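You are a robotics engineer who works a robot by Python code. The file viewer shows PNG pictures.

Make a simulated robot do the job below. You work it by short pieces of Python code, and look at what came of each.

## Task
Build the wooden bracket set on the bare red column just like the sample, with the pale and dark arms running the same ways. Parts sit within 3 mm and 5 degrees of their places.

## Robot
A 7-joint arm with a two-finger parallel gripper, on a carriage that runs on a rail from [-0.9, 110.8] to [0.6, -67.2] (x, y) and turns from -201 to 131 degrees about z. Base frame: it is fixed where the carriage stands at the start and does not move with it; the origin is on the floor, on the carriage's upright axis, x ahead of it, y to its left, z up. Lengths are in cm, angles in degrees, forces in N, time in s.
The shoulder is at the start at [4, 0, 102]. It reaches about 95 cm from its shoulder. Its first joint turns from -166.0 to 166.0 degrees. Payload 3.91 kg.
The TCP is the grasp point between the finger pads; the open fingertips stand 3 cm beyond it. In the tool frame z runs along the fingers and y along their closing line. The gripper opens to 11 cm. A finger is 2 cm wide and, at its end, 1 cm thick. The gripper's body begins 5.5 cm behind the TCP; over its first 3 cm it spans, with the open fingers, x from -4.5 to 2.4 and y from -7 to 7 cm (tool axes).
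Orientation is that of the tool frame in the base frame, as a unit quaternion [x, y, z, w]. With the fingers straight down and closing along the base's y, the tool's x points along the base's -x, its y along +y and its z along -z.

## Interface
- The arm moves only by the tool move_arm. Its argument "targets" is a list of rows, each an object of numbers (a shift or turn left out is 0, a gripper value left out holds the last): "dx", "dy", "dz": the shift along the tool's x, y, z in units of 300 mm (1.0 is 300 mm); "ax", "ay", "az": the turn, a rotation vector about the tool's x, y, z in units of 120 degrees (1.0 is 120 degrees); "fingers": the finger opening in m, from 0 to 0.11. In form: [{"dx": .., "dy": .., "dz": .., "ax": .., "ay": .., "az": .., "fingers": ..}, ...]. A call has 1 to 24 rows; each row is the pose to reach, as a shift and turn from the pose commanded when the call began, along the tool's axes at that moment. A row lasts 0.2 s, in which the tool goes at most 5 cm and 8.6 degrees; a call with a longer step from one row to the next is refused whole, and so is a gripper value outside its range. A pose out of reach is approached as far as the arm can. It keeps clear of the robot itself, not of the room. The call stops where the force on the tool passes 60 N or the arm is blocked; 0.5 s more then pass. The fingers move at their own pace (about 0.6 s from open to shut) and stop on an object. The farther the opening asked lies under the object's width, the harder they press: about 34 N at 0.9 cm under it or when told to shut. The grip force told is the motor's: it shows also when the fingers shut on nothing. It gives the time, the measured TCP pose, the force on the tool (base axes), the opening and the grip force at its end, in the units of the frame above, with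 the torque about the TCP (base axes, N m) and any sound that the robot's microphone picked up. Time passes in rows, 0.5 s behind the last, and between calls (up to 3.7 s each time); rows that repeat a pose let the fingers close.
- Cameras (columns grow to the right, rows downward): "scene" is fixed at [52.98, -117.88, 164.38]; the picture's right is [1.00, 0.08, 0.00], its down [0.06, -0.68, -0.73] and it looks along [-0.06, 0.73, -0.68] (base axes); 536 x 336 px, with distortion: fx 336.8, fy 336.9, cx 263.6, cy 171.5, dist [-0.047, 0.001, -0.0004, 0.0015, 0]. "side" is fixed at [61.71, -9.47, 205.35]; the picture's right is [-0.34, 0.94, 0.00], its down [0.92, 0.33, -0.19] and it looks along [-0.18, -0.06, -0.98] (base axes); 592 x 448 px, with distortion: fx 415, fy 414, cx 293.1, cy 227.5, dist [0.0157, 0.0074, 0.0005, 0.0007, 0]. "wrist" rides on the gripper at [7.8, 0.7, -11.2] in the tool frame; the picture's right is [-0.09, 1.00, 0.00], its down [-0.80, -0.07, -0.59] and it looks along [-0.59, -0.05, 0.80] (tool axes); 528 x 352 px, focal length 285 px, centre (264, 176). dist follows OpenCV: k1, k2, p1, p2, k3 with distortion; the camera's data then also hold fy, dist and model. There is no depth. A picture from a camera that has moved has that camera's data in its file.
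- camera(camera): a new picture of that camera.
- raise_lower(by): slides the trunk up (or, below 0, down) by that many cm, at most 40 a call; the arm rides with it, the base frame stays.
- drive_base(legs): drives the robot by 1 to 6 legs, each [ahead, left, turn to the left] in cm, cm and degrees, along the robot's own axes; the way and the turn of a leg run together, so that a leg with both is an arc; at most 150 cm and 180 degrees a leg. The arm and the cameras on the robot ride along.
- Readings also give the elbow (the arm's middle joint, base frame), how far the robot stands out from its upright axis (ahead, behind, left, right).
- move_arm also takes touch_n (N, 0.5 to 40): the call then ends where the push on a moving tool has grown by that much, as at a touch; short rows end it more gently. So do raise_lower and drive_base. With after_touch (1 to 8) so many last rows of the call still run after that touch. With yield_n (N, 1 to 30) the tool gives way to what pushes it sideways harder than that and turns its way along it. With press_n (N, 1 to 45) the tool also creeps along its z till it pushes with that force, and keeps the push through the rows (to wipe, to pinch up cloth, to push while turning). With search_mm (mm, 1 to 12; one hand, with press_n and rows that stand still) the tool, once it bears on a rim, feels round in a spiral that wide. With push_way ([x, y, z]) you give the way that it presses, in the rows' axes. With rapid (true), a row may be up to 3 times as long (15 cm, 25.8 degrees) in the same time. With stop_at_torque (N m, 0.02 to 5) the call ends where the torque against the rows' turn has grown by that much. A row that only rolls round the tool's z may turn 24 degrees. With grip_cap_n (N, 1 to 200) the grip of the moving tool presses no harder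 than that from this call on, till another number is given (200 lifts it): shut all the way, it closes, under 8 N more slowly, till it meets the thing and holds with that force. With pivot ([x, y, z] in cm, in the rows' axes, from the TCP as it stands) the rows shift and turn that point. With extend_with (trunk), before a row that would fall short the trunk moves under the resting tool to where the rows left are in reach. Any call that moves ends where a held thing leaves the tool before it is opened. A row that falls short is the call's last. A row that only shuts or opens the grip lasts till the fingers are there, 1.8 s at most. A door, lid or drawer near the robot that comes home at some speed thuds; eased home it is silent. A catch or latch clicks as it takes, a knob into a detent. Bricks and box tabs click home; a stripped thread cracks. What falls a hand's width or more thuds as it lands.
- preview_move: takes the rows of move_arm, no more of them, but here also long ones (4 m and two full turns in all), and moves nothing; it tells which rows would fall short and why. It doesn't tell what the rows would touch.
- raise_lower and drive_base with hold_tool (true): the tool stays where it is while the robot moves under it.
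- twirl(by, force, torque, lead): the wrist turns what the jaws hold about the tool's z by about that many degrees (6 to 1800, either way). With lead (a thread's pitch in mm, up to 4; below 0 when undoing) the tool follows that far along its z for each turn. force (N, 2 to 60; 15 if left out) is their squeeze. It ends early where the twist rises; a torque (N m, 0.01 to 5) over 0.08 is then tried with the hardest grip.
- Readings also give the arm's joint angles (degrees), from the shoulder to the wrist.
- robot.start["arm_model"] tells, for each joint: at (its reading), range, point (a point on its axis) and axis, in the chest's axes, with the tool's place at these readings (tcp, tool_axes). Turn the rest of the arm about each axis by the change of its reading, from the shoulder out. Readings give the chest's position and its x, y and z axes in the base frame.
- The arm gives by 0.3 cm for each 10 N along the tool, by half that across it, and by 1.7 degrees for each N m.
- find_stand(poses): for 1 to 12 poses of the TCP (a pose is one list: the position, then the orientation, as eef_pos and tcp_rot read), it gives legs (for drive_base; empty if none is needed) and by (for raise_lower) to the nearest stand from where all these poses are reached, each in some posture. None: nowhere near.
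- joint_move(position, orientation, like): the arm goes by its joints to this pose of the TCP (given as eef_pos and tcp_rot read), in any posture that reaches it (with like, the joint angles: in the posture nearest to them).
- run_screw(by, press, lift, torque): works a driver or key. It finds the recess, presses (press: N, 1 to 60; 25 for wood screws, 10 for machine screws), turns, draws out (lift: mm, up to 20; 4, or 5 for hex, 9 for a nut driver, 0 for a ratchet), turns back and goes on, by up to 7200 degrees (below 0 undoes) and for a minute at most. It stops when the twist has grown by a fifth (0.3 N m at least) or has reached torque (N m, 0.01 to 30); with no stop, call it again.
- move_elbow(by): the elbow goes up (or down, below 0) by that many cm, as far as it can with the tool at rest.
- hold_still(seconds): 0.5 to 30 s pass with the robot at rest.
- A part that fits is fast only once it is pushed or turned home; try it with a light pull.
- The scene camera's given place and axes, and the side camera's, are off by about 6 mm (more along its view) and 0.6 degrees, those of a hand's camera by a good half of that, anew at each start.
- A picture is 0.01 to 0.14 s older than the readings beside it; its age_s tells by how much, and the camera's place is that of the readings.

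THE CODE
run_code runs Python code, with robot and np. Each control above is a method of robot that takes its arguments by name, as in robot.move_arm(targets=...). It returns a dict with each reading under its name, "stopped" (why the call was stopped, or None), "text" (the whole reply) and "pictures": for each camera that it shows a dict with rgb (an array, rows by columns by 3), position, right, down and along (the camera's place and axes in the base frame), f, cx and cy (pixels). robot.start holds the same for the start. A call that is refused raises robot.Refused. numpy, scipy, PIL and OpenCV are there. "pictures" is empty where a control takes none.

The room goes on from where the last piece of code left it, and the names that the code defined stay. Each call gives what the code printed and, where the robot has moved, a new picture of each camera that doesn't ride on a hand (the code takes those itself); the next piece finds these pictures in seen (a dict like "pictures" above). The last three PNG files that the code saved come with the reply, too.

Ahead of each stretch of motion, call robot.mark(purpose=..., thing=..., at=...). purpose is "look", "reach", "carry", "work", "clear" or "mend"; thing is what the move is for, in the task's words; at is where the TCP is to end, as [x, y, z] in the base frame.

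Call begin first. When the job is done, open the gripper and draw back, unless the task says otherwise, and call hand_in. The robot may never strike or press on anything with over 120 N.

Request:
begin()

```text
The code runs in /workdir/runs/start0.
time: 0.0
eef_pos: [23.1, -38.07, 117.91]
tcp_rot: [0.0, 1.0, 0.0, 0.0]
contact_force: [0.2, -0.5, 0.3]
ft_torque: [-0.05, 0.03, -0.01]
opening: 11.02
finger_force: 0.1
joint angles: [15.3, 6.1, -52.3, 93.9, 4.9, 82.4, -68.1]
elbow: [9.39, -4.44, 139.44]
trunk travel left (down, up): [-46.5, 12.5]
robot x, y, heading: [0.43, -0.23, 0.3]
stands out: [28.2, 20.9, 131.9, 88.3]
chest position: [0.06, -0.02, 101.96]
chest axes: [[1.0, 0.0, 0.0], [0.0, 1.0, 0.0], [0.0, 0.0, 1.0]]
at 0 s; pictures: scene, side
```

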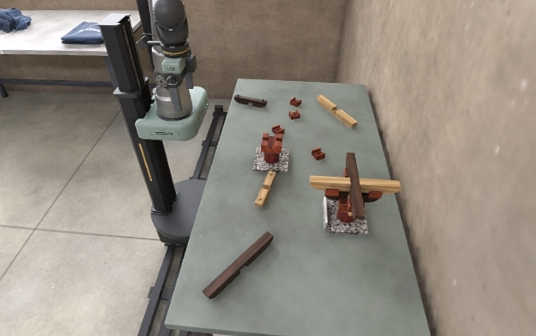

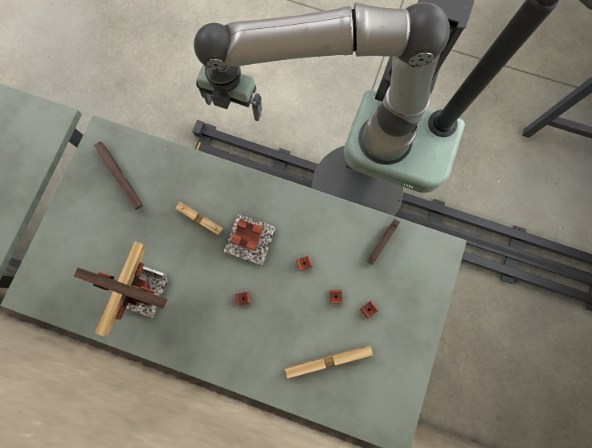

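```python
from PIL import Image
import cv2
print(robot.start.keys())
P=robot.start['pictures']
for k,v in P.items():
    print(k,{a:b for a,b in v.items() if a!='rgb'})
print(robot.start['arm_model'])
def crop(img,x0,y0,x1,y1,s,name):
    im=Image.fromarray(img).crop((x0,y0,x1,y1)).resize((int((x1-x0)*s),int((y1-y0)*s)),Image.BICUBIC); im.save(name)
crop(P['scene']['rgb'],190,80,420,310,5,'a.png')
crop(P['side']['rgb'],60,130,420,400,4,'b.png')
w=robot.camera(camera='wrist')
print(w.keys()); W=w['pictures']['wrist']
print({a:b for a,b in W.items() if a!='rgb'})
crop(W['rgb'],0,0,528,352,2,'c.png')
```

```text
dict_keys(['stopped', 'text', 'time', 'eef_pos', 'tcp_rot', 'contact_force', 'ft_torque', 'opening', 'finger_force', 'joint angles', 'elbow', 'trunk travel left (down, up)', 'robot x, y, heading', 'stands out', 'chest position', 'chest axes', 'pictures', 'arm_model'])
scene {'position': array([  52.98, -117.88,  164.38]), 'right': array([0.9965, 0.084 , 0.    ]), 'down': array([ 0.0571, -0.678 , -0.7328]), 'along': array([-0.0615,  0.7302, -0.6804]), 'f': 336.8, 'cx': 263.6, 'cy': 171.5, 'fy': 336.9, 'dist': array([-0.047 ,  0.001 , -0.0004,  0.0015,  0.    ]), 'model': 'radial', 'age_s': 0.093}
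wrist {'position': array([ 15.12, -37.28, 129.26]), 'right': array([8.810e-02, 9.961e-01, 8.000e-04]), 'down': array([ 0.801 , -0.0713,  0.5943]), 'along': array([ 0.5921, -0.0517, -0.8042]), 'f': 284.9, 'cx': 264.0, 'cy': 176.0, 'age_s': 0.026}
side {'position': array([ 61.71,  -9.47, 205.35]), 'right': array([-0.3358,  0.9419,  0.    ]), 'down': array([ 0.9245,  0.3296, -0.1916]), 'along': array([-0.1804, -0.0643, -0.9815]), 'f': 415.0, 'cx': 293.1, 'cy': 227.5, 'fy': 414.0, 'dist': array([0.0157, 0.0074, 0.0005, 0.0007, 0.    ]), 'model': 'radial', 'age_s': 0.099}
{'at': [15.28, 6.09, -52.34, 93.92, 4.88, 82.37, -68.12], 'range': [[-164.0, 164.0], [-84.0, 118.0], [-147.0, 147.0], [2.0, 147.0], [-164.0, 164.0], [-115.0, 115.0], [-172.0, 172.0]], 'point': [[4.0, 0.0, -16.0], [4.0, 0.0, 0.0], [5.17, -0.32, 11.34], [9.32, -4.56, 37.54], [14.06, -15.49, 39.74], [23.1, -38.01, 36.5], [23.1, -38.01, 29.5]], 'axis': [[0.0, 0.0, -1.0], [0.2636, 0.9646, 0.0], [0.1024, -0.028, 0.9943], [0.9204, 0.3818, -0.084], [0.3694, -0.9197, -0.1327], [0.928, 0.3727, 0.0003], [0.0003, 0.0, -1.0]], 'slides': [False, False, False, False, False, False, False], 'tcp': [23.11, -38.01, 16.0], 'tool_axes': [[-1.0, 0.0, -0.0003], [0.0, 1.0, 0.0], [0.0003, 0.0, -1.0]]}
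dict_keys(['stopped', 'text', 'taken', 'pictures'])
{'position': array([ 15.12, -37.28, 129.26]), 'right': array([8.810e-02, 9.961e-01, 8.000e-04]), 'down': array([ 0.801 , -0.0713,  0.5943]), 'along': array([ 0.5921, -0.0517, -0.8042]), 'f': 284.9, 'cx': 264.0, 'cy': 176.0, 'age_s': 0.026}
at 0 s; pictures: a.png, b.png, c.png
```

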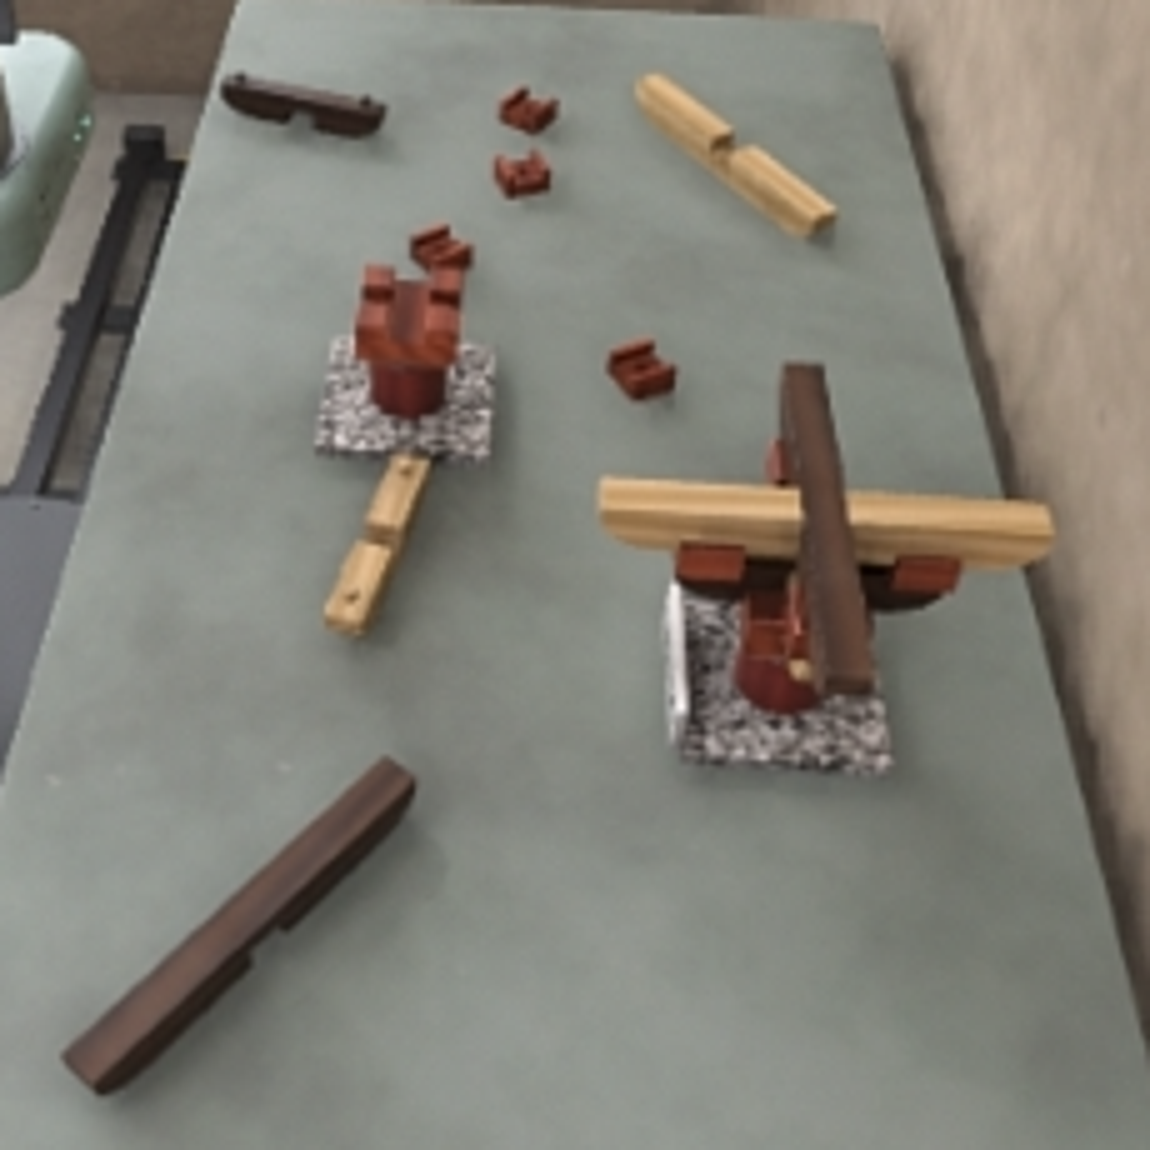

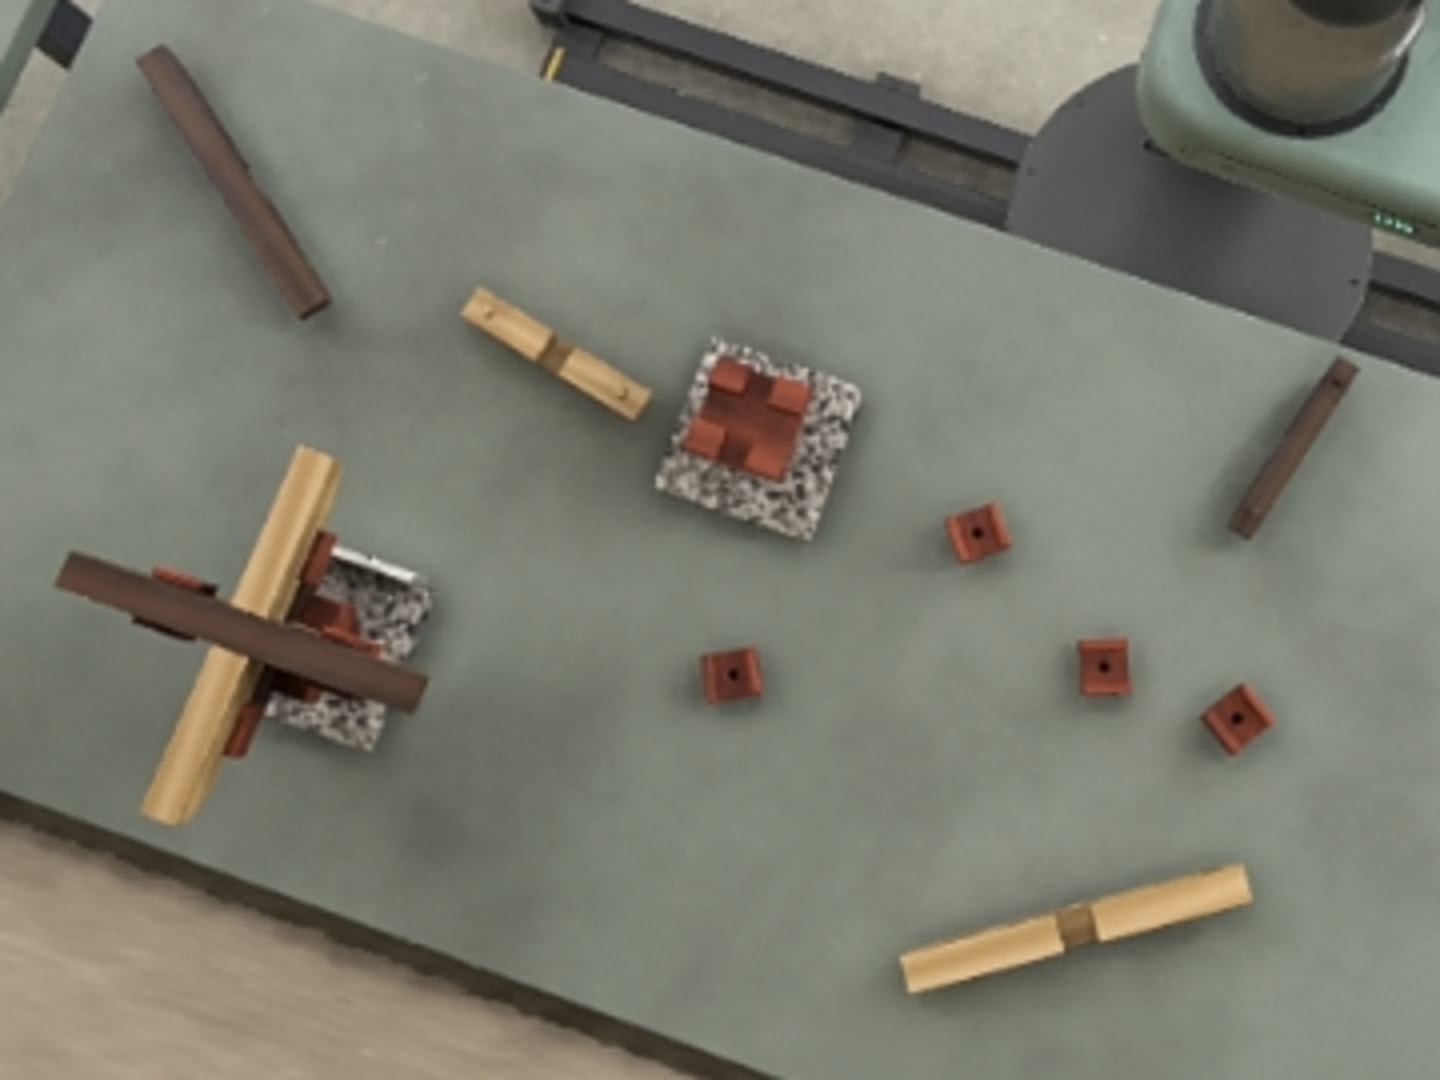

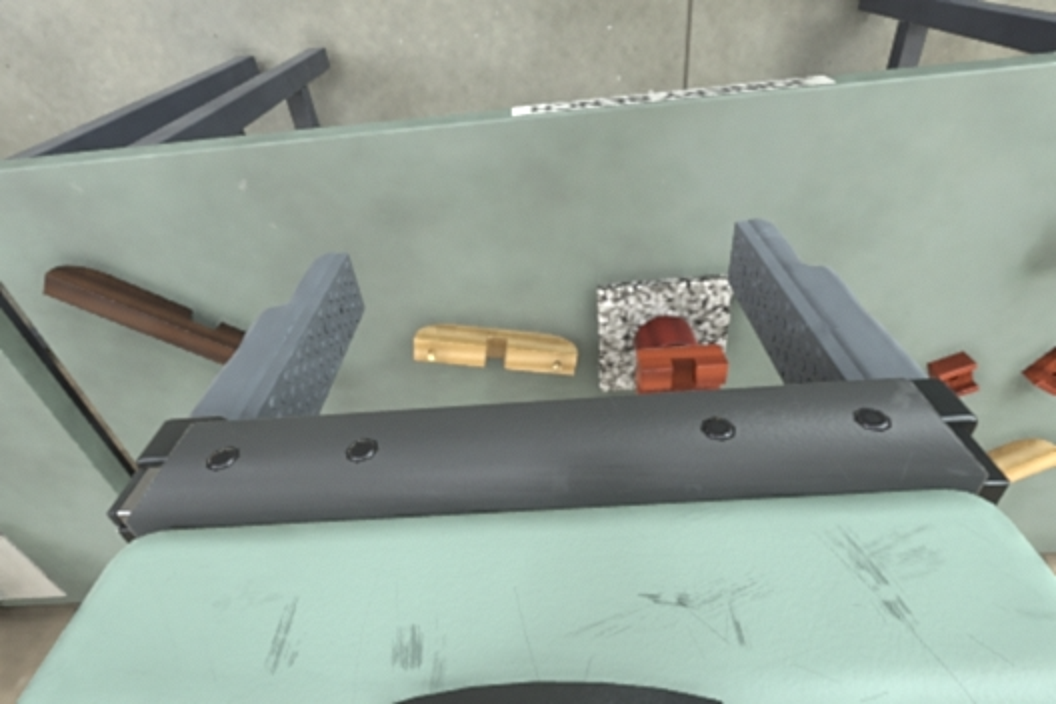

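```python
def grab(cam,n=6):
    ims=[];
    for i in range(n):
        p=robot.camera(camera=cam)['pictures'][cam]; ims.append(p['rgb'].astype(float))
    p=dict(p); p['rgb']=np.clip(np.mean(ims,0)+.5,0,255).astype(np.uint8); p['std']=np.std(ims,0).mean()
    return p
S0={c:grab(c) for c in ['scene','side','wrist']}
print([S0[c]['std'] for c in S0])
im=Image.fromarray(S0['wrist']['rgb']).crop((240,20,440,75)).rotate(180).resize((1600,880),Image.LANCZOS); im.save('a.png')
crop(S0['scene']['rgb'],300,145,410,245,11,'b.png')
crop(S0['side']['rgb'],68,235,178,345,10,'c.png')
```

```text
[np.float64(0.6624981944364109), np.float64(0.6628337793574876), np.float64(4.152689500050461)]
at 0 s; pictures: a.png, b.png, c.png
```

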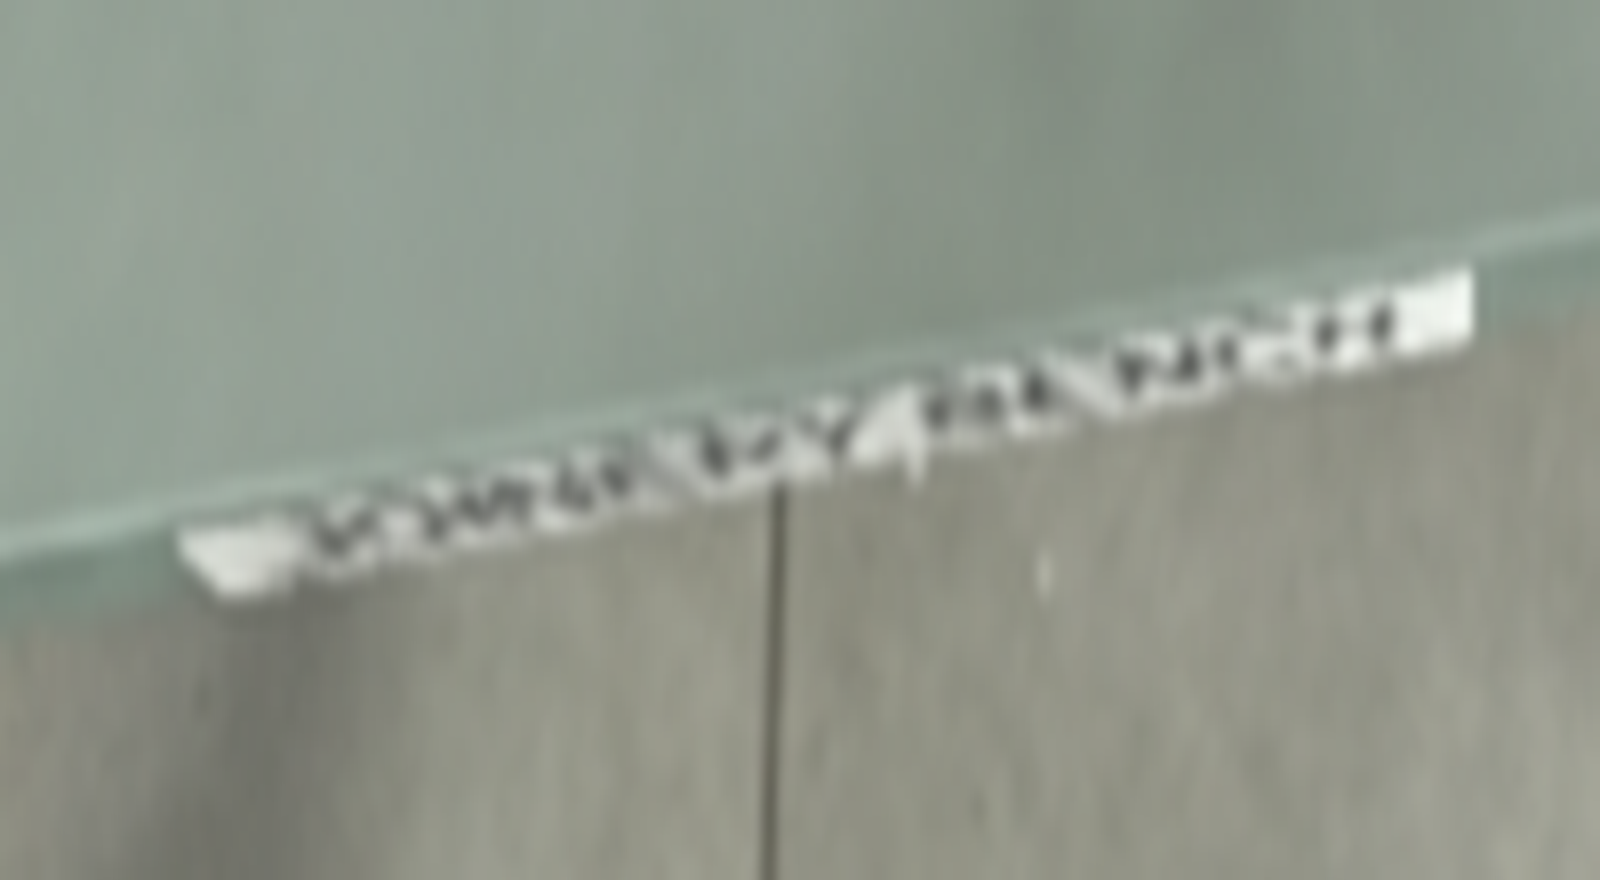

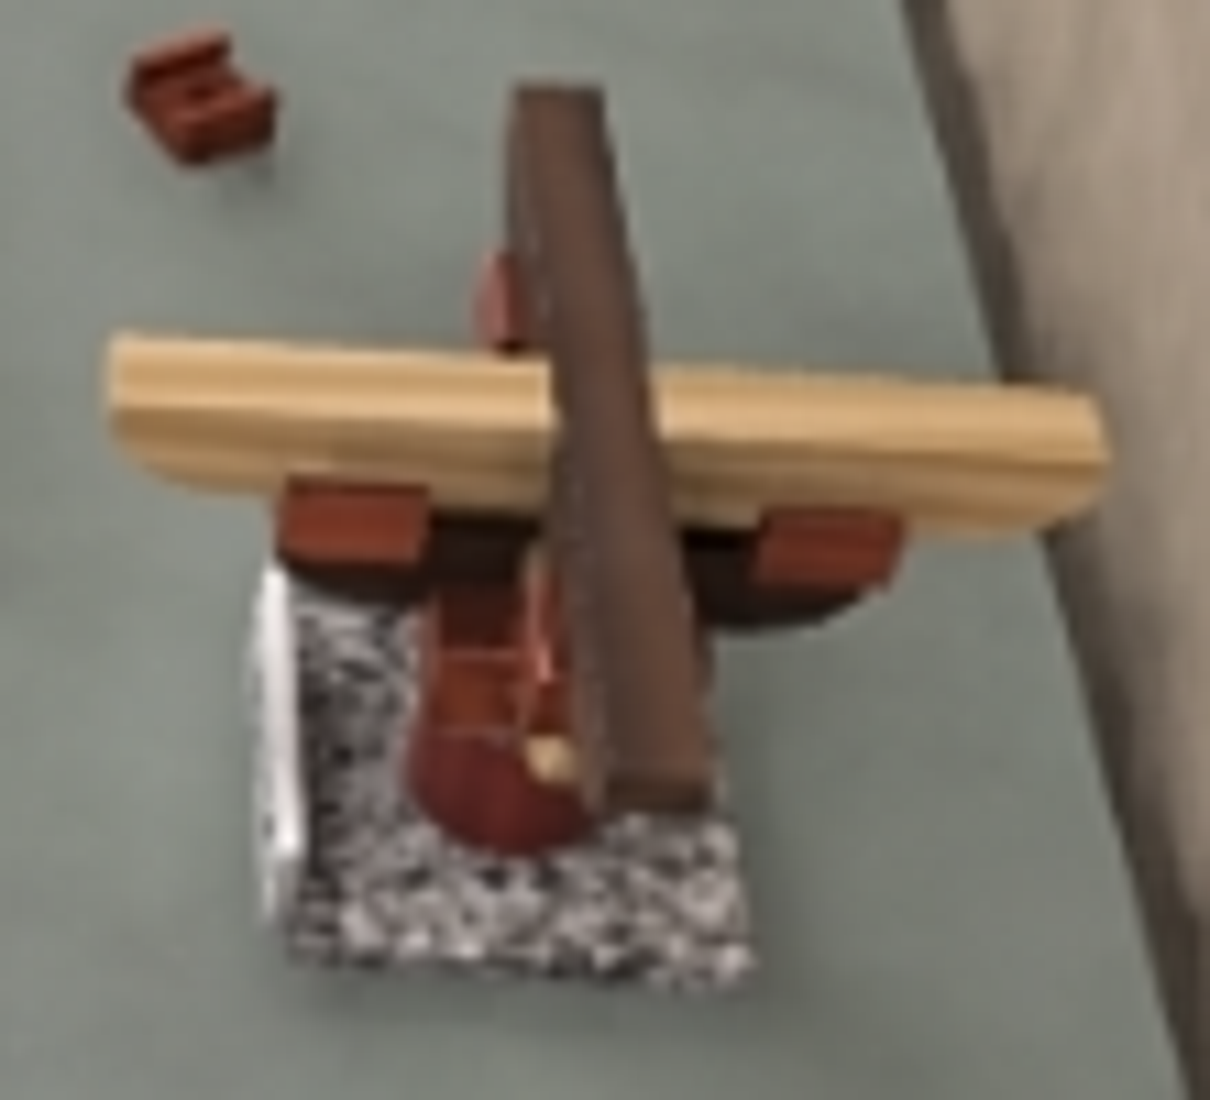

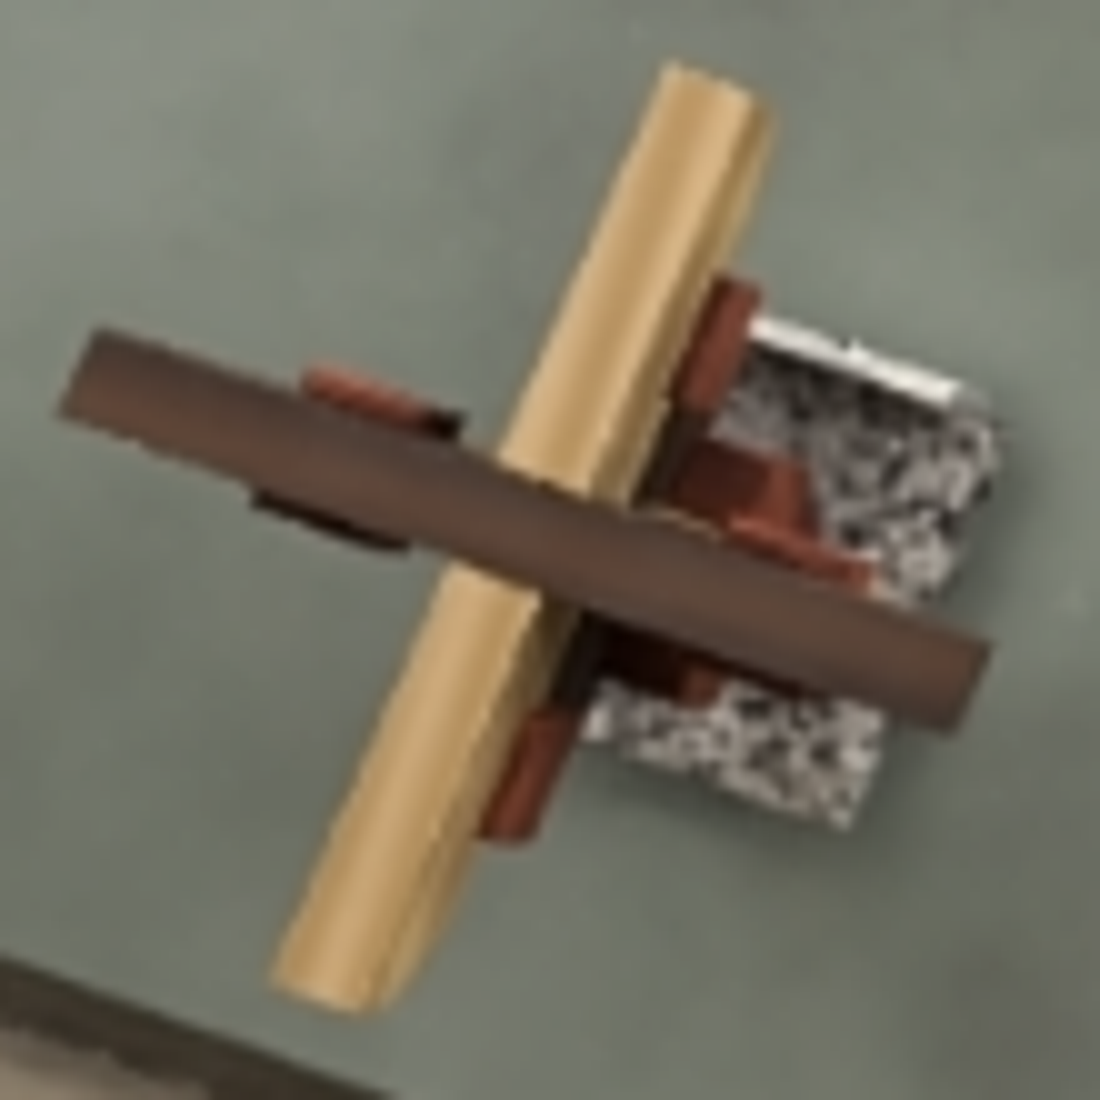

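```python
from PIL import ImageDraw
def proj(c,X):
    X=np.atleast_2d(np.array(X,float))-c['position']
    x=X@c['right']/(X@c['along']); y=X@c['down']/(X@c['along'])
    if 'dist' in c:
        k1,k2,p1,p2,k3=c['dist']; r2=x*x+y*y; g=1+k1*r2+k2*r2**2+k3*r2**3
        x,y=x*g+2*p1*x*y+p2*(r2+2*x*x), y*g+p1*(r2+2*y*y)+2*p2*x*y
    return np.stack([c['f']*x+c['cx'],c.get('fy',c['f'])*y+c['cy']],1)
def ray(c,u,v):
    x=(u-c['cx'])/c['f']; y=(v-c['cy'])/c.get('fy',c['f'])
    if 'dist' in c:
        x0,y0=x,y;k1,k2,p1,p2,k3=c['dist']
        for i in range(15):
            r2=x*x+y*y; g=1+k1*r2+k2*r2**2+k3*r2**3
            x,y=(x0-2*p1*x*y-p2*(r2+2*x*x))/g,(y0-p1*(r2+2*y*y)-2*p2*x*y)/g
    d=c['along']+x*c['right']+y*c['down']; return d/np.linalg.norm(d)
def onz(c,u,v,z):
    d=ray(c,u,v); return c['position']+d*(z-c['position'][2])/d[2]
def tri(obs):
    A=np.zeros((3,3));b=np.zeros(3)
    for c,u,v in obs:
        d=ray(c,u,v);M=np.eye(3)-np.outer(d,d);A+=M;b+=M@c['position']
    X=np.linalg.solve(A,b)
    return X,[np.round(proj(c,X)[0]-[u,v],2) for c,u,v in obs]
def view(c,x0,y0,x1,y1,s,name,lines=None,pts=None,grid=10,gamma=1.0):
    # pixel coords: centre of pixel i at i  (+0.5 in the enlarged one)
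    a=c['rgb']
    if gamma!=1: a=(255*(a/255.)**gamma).astype(np.uint8)
    im=Image.fromarray(a).crop((x0,y0,x1,y1)).resize((int((x1-x0)*s),int((y1-y0)*s)),Image.BICUBIC)
    d=ImageDraw.Draw(im)
    T=lambda u,v:((u-x0+.5)*s,(v-y0+.5)*s)
    if grid:
        for u in range((x0//grid+1)*grid,x1,grid):
            X=T(u,0)[0]; d.line([X,0,X,8],fill='yellow'); d.text((X+2,8),str(u),fill='yellow')
            for v in range((y0//grid+1)*grid,y1,grid):
                X,Y=T(u,v); d.ellipse([X-1,Y-1,X+1,Y+1],fill='cyan')
        for v in range((y0//grid+1)*grid,y1,grid):
            Y=T(0,v)[1]; d.line([0,Y,8,Y],fill='yellow'); d.text((10,Y-5),str(v),fill='yellow')
    for L in lines or []:
        q=proj(c,L); d.line([T(*p) for p in q],fill=(0,255,0),width=1)
    if pts is not None:
        for p in proj(c,pts):
            X,Y=T(*p); d.line([X-5,Y,X+5,Y],fill='magenta'); d.line([X,Y-5,X,Y+5],fill='magenta')
    im.save(name)
view(S0['scene'],245,118,305,212,12,'a.png',gamma=.8)
view(S0['side'],170,195,320,280,10,'b.png',gamma=.8)
view(S0['wrist'],195,125,375,205,8,'c.png',gamma=.8)
```

```text
at 0 s; pictures: a.png, b.png, c.png
```

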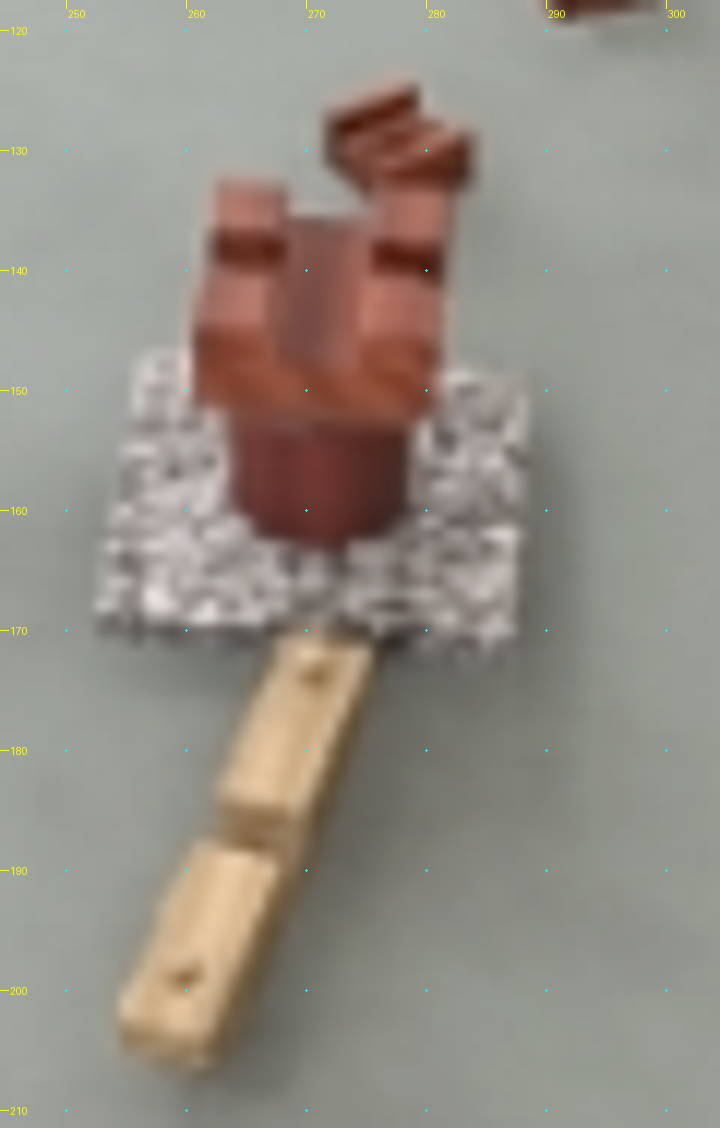

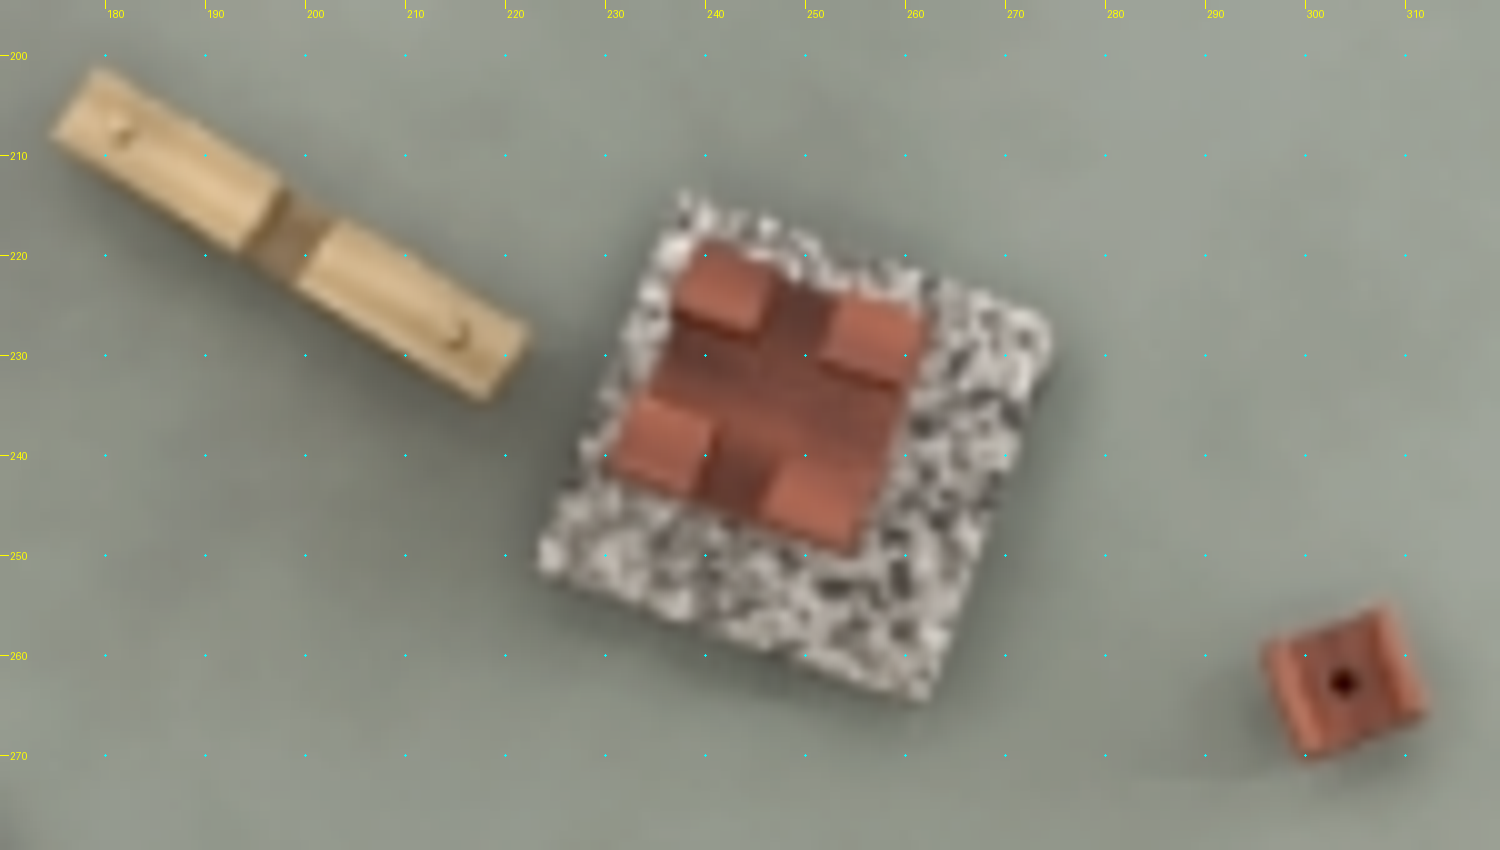

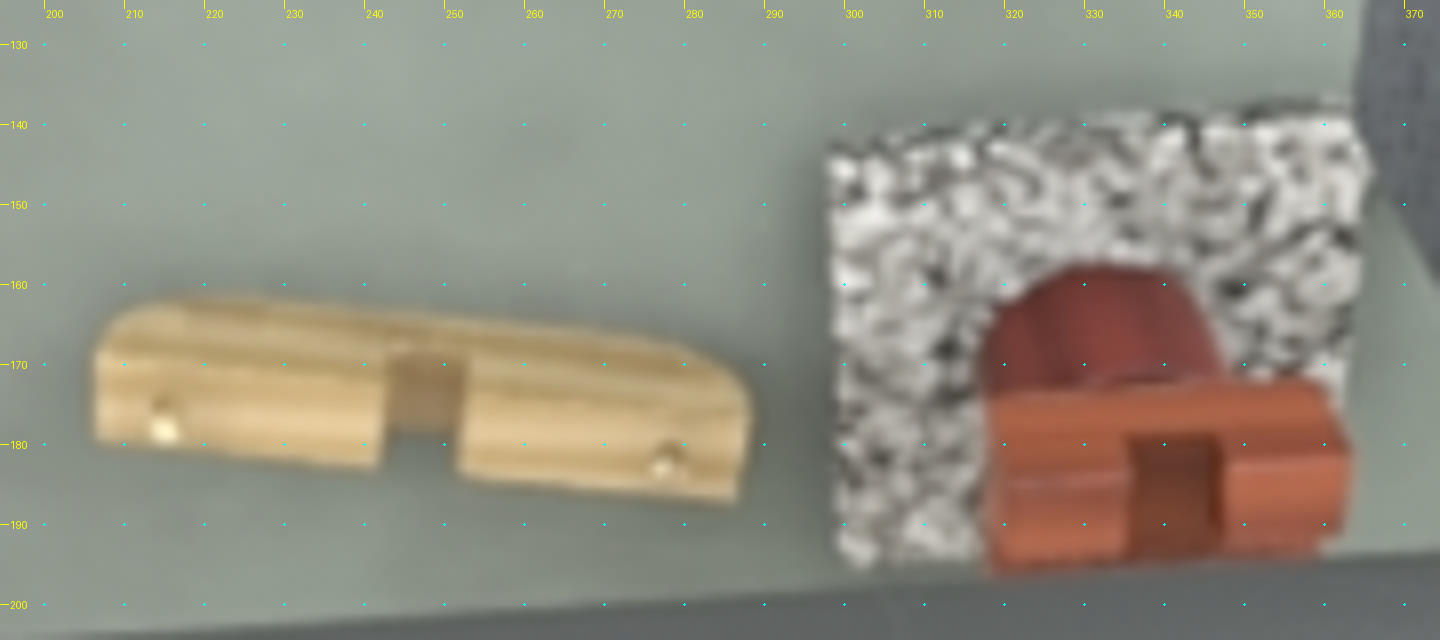

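```python
np.set_printoptions(precision=2,suppress=True,linewidth=160)
sc,sd,wr=S0['scene'],S0['side'],S0['wrist']
pts={
'ps -y -x':[(sc,254.3,201),(sd,179.3,201),(wr,206.3,169.5)],
'ps -y +x':[(sc,262.3,203.3),(sd,174.5,208),(wr,206.3,179.6)],
'ps +y -x':[(sc,268.2,170.3),(sd,222.5,227.3),(wr,288.2,177)],
'ps +y +x':[(sc,275.7,171.7),(sd,218.3,235),(wr,286.5,187.4)],
'cap -x-y':[(sc,260.8,144.5),(sd,239.3,218.3),(wr,318.2,185)],
'cap -x+y':[(sc,262.6,132.3),(sd,262.7,225.8),(wr,363.6,181)],
'cap +x-y':[(sc,281.2,146),(sd,230.4,241.7)],
'cap +x+y':[(sc,282,133.3),(sd,254.7,249.8)],
'base +x-y':[(sc,287.3,170.5),(sd,223,251.7),(wr,299.3,195.5)],
'base -x-y':[(sc,252.3,168.5),(sd,237.3,213.3),(wr,297.8,143.5)],
's pale -x -y':[(sc,309.3,181.5),(sd,134.5,240.5)],
's pale +x -y':[(sc,400.5,186.5),(sd,94.5,332.7)],
's dark -y -x':[(sc,355,215),(sd,77.3,267.3)],
's dark +y +x':[(sc,354.5,152.5),(sd,161,307.5)],
}
for k,o in pts.items(): print(k,*tri(o), tri(o[:2])[0])
view(sd,225,210,410,390,8,'a.png',gamma=.8)
view(sc,228,88,365,168,11,'b.png',gamma=.7)
view(sc,195,225,285,305,12,'c.png',gamma=.7)
```

```text
ps -y -x [ 43.87 -50.25  88.35] [array([-1.93,  1.45]), array([2.23, 0.72]), array([-0.99,  4.49])] [ 44.29 -50.55  89.42]
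ps -y +x [ 46.29 -50.81  88.12] [array([-2.11,  1.53]), array([2.25, 0.89]), array([-1.  ,  4.51])] [ 46.7  -51.11  89.26]
ps +y -x [ 46.98 -35.8   87.99] [array([-1.86,  1.14]), array([1.69, 0.86]), array([-0.89,  3.86])] [ 47.33 -36.13  88.91]
ps +y +x [ 49.49 -36.16  87.86] [array([-1.9 ,  1.22]), array([1.56, 0.9 ]), array([-0.66,  3.74])] [ 49.82 -36.47  88.79]
cap -x-y [ 44.   -31.1   94.77] [array([-2.21,  1.75]), array([0.88, 0.74]), array([1.32, 5.06])] [ 44.41 -31.21  95.7 ]
cap -x+y [ 43.89 -24.25  94.76] [array([-2.44,  1.61]), array([1.19, 1.14]), array([0.46, 5.41])] [ 44.33 -24.52  95.77]
cap +x-y [ 51.14 -31.19  95.49] [array([-0.96, -0.15]), array([-0.47,  1.15])] [ 51.14 -31.19  95.49]
cap +x+y [ 51.06 -24.28  95.56] [array([-1.03, -0.16]), array([-0.53,  1.3 ])] [ 51.06 -24.28  95.56]
base +x-y [ 53.35 -33.52  86.1 ] [array([-1.84,  1.55]), array([1.5, 0.6]), array([-0.03,  3.95])] [ 53.68 -33.79  87.14]
base -x-y [ 41.29 -33.66  86.31] [array([-2.07,  1.38]), array([1.66, 0.48]), array([-0.22,  4.92])] [ 41.78 -33.95  87.32]
s pale -x -y [ 59.5  -53.05 101.3 ] [array([-0.94, -0.11]), array([-0.48,  0.94])] [ 59.5  -53.05 101.3 ]
s pale +x -y [ 83.53 -52.97 101.29] [array([-1.04,  0.  ]), array([-0.75,  1.  ])] [ 83.53 -52.97 101.29]
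s dark -y -x [ 70.44 -63.72 101.26] [array([-0.86, -0.06]), array([-0.51,  0.76])] [ 70.44 -63.72 101.26]
s dark +y +x [ 72.73 -40.11 101.57] [array([-1.28, -0.04]), array([-0.84,  1.4 ])] [ 72.73 -40.11 101.57]
at 0 s; pictures: a.png, b.png, c.png
```

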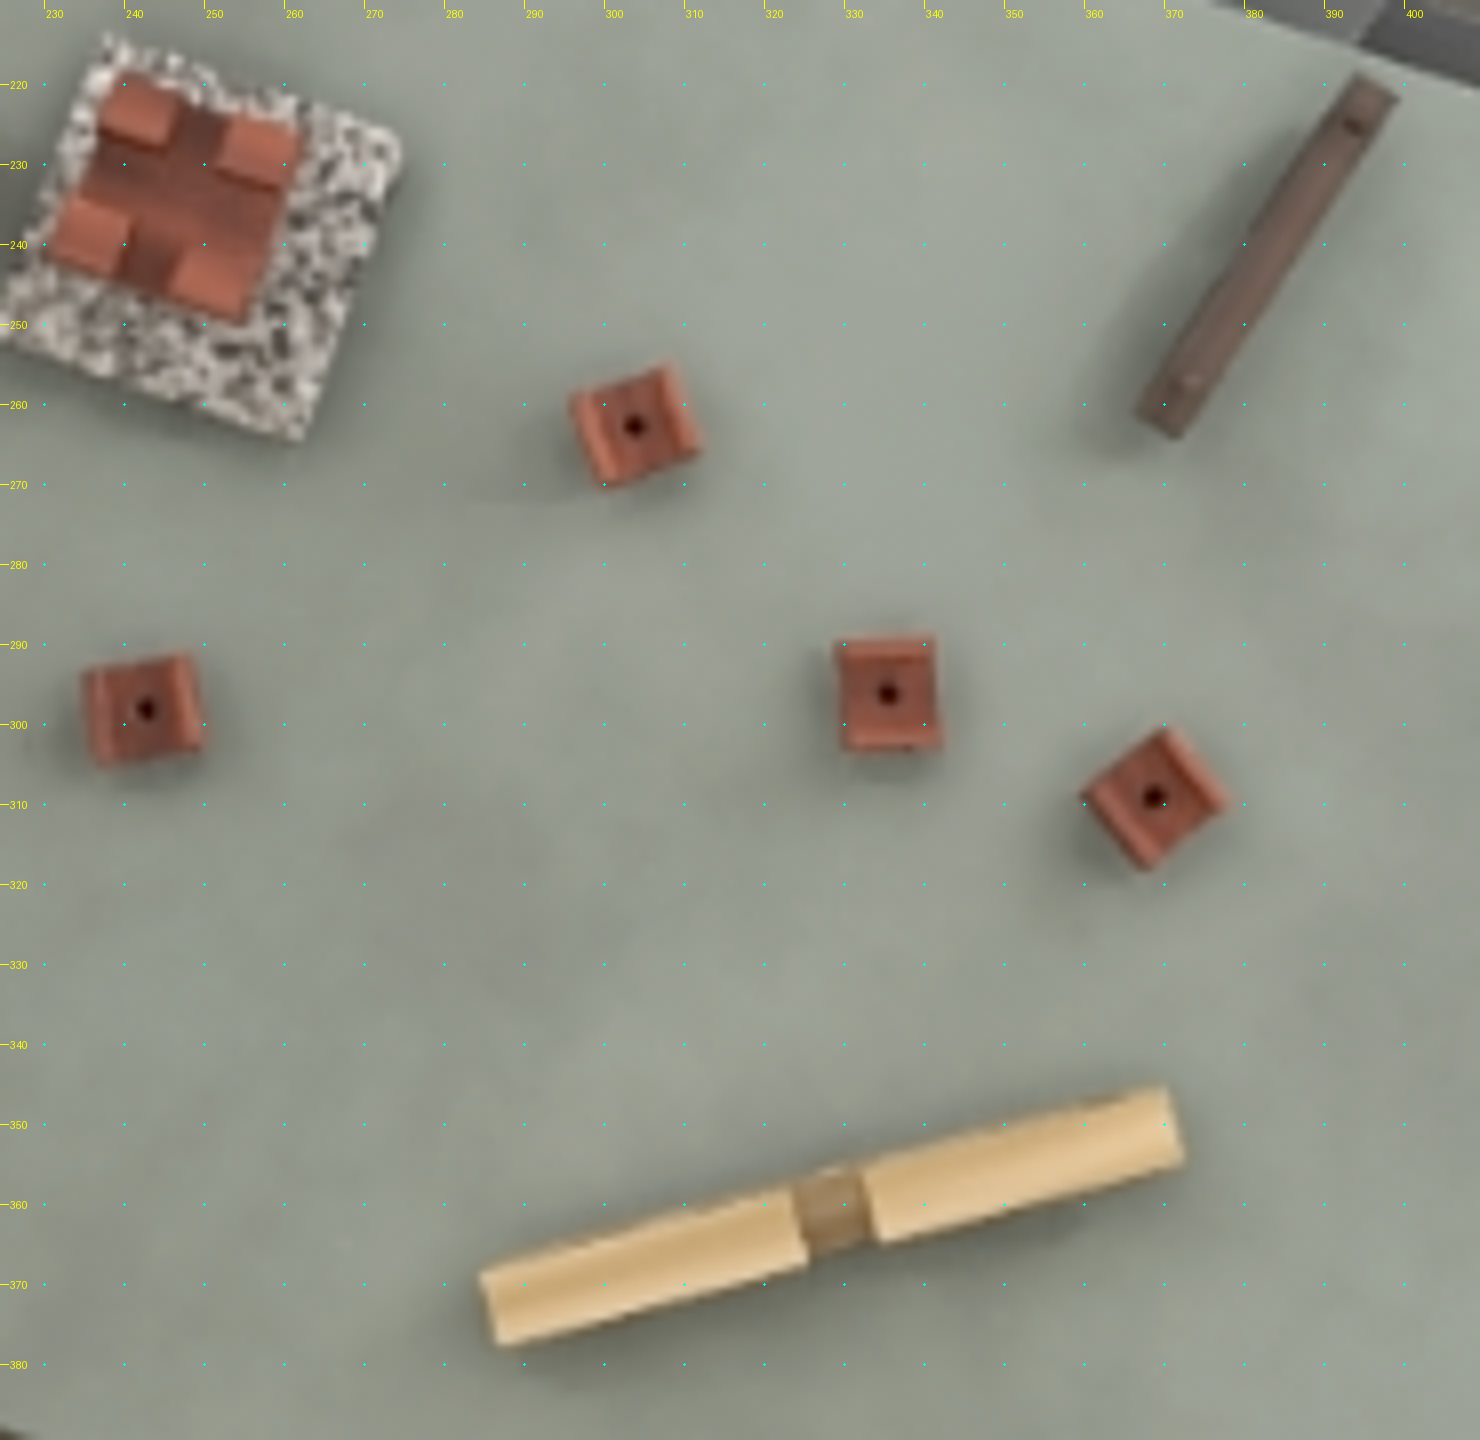

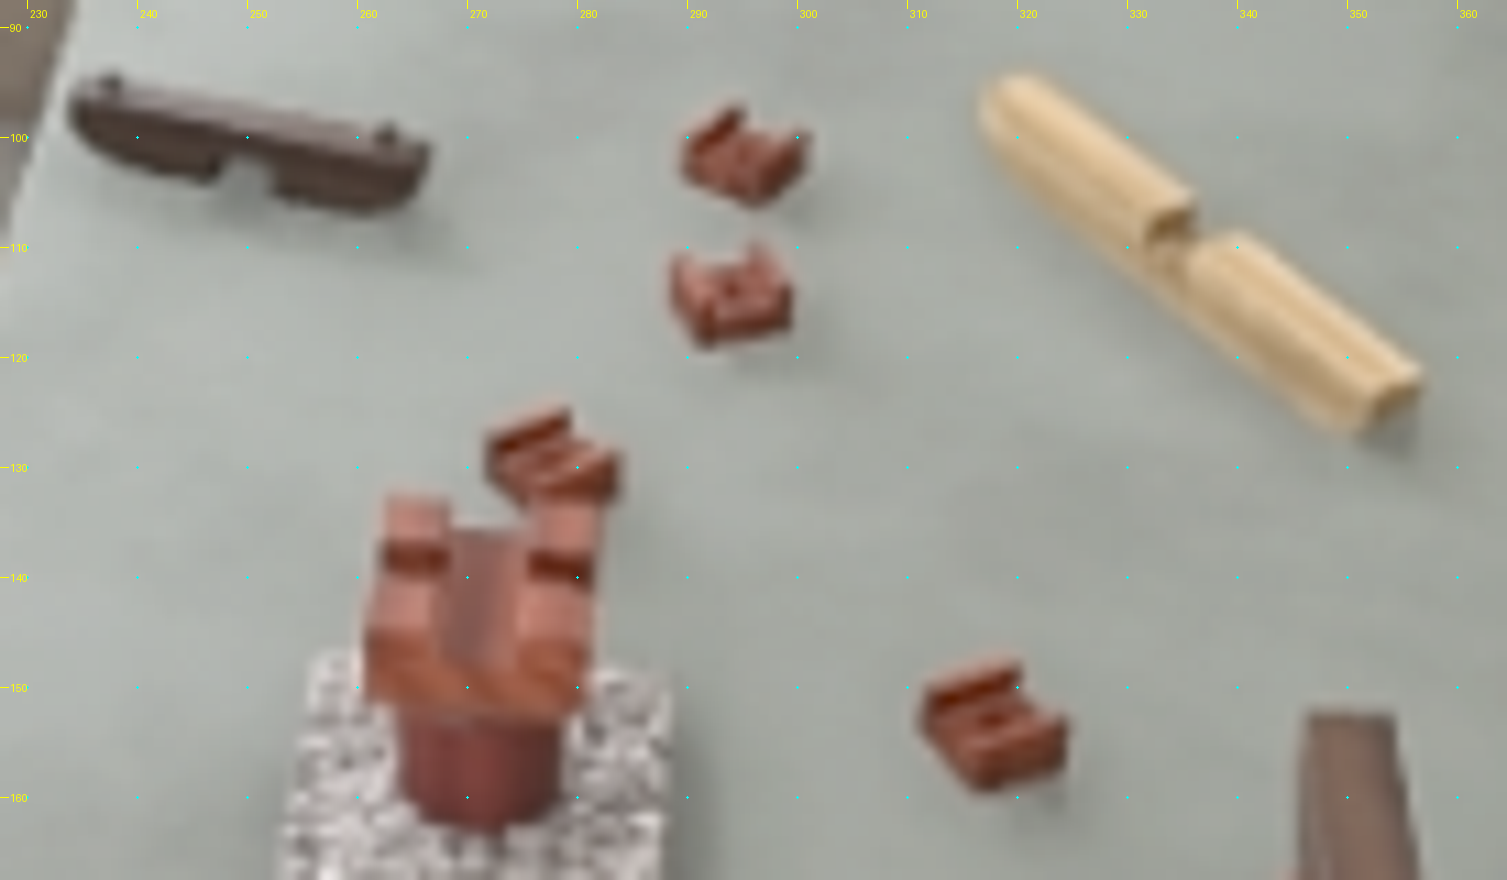

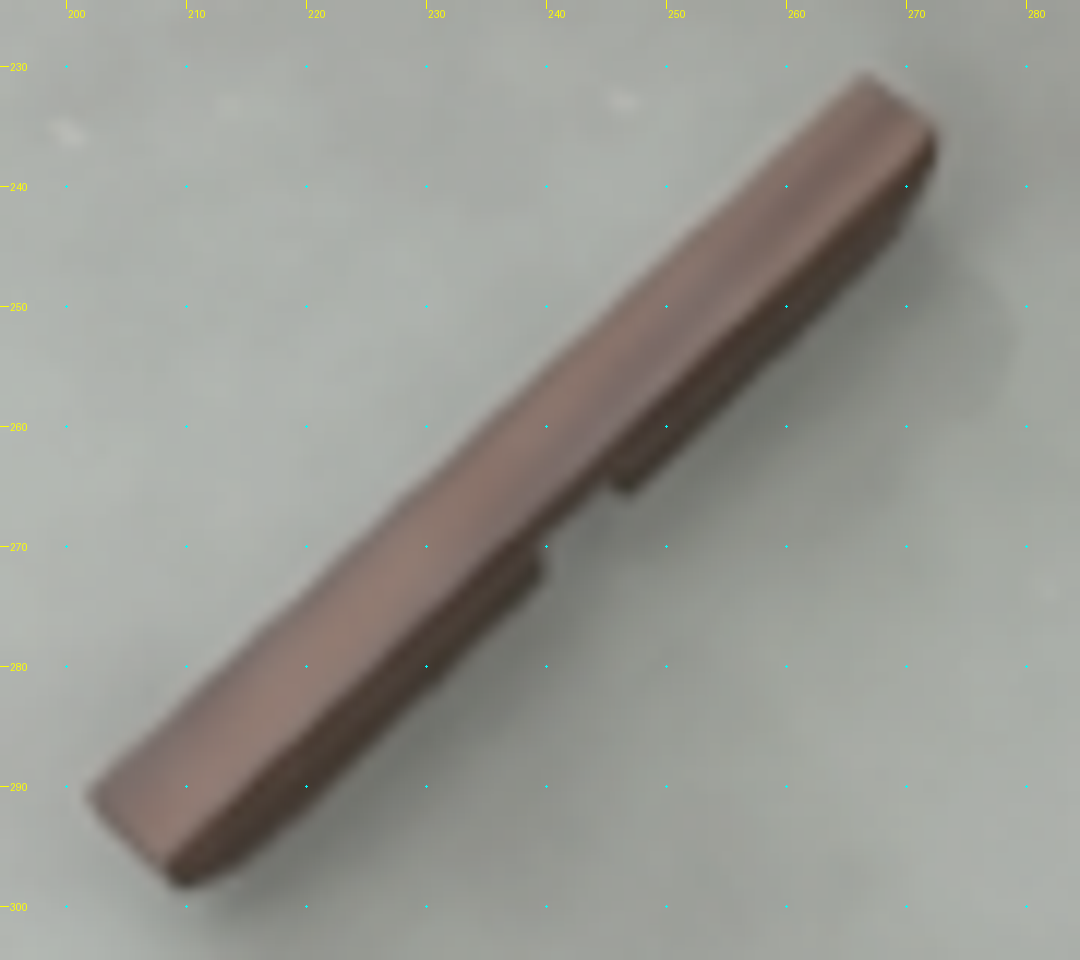

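```python
from scipy.spatial.transform import Rotation as Rot
st=robot.start
R0=Rot.from_quat(st['tcp_rot']).as_matrix(); p0=np.array(st['eef_pos'])
print(st['eef_pos'],st['tcp_rot'])
np.set_printoptions(precision=4)
print(R0.T@(wr['position']-p0),R0.T@wr['right'],R0.T@wr['down'],R0.T@wr['along'])
np.set_printoptions(precision=2)
L=[]
for s in (-1,1):
    L.append([p0+R0@np.array(q) for q in [(1,s*5.5,-3),(1,s*5.5,3),(-1,s*5.5,3),(-1,s*5.5,-3)]])
view(wr,110,110,200,215,10,'a.png',lines=L)
view(wr,350,95,460,200,10,'b.png',lines=L)
def bar(c,a,b,z):
    A=onz(c,*a,z);B=onz(c,*b,z);d=B-A
    return (A+B)/2,np.linalg.norm(d),np.degrees(np.arctan2(d[1],d[0]))
print('ps',bar(sd,(176.9,204.5),(220.4,231.1),89))
print('ds',bar(sd,(396.8,220),(368.7,262.8),89))
print('pl',bar(sd,(285.4,373.2),(371.4,349.9),89))
print('dl',bar(sd,(97.7,142.8),(138.3,207),89))
for n,a,b in [('b1',(297.8,264.8),(310.3,260.4)),('b2',(235.2,299.4),(249.2,296.9)),('b3',(334.8,289),(336,303.3)),('b4',(363.5,313.7),(374.4,305.2))]:
    print(n,bar(sd,a,b,88))
view(sd,85,132,155,217,12,'c.png',gamma=.8)
```

```text
[23.1, -38.07, 117.91] [0.0, 1.0, 0.0, 0.0]
[  7.98   0.79 -11.35] [-0.0881  0.9961 -0.0008] [-0.801  -0.0713 -0.5943] [-0.5921 -0.0517  0.8042]
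ps (array([ 46.73, -43.61,  89.  ]), np.float64(15.008056196620808), np.float64(78.17851077847124))
ds (array([35.51,  8.21, 89.  ]), np.float64(14.942603333547142), np.float64(-14.879282041866585))
pl (array([71.68,  4.18, 89.  ]), np.float64(23.914010599051423), np.float64(124.17172769670482))
dl (array([ 42.61, -70.69,  89.  ]), np.float64(23.731468178652978), np.float64(53.86206385442602))
b1 (array([ 48.67, -10.82,  88.  ]), np.float64(3.762624387723464), np.float64(129.07120557958217))
b2 (array([ 63.84, -23.77,  88.  ]), np.float64(3.9435456888563296), np.float64(119.63142990338316))
b3 (array([54.59,  0.51, 88.  ]), np.float64(3.9478010451641747), np.float64(23.310959442503254))
b4 (array([54.92, 10.41, 88.  ]), np.float64(3.868525486961677), np.float64(146.3974274246162))
at 0 s; pictures: a.png, b.png, c.png
```

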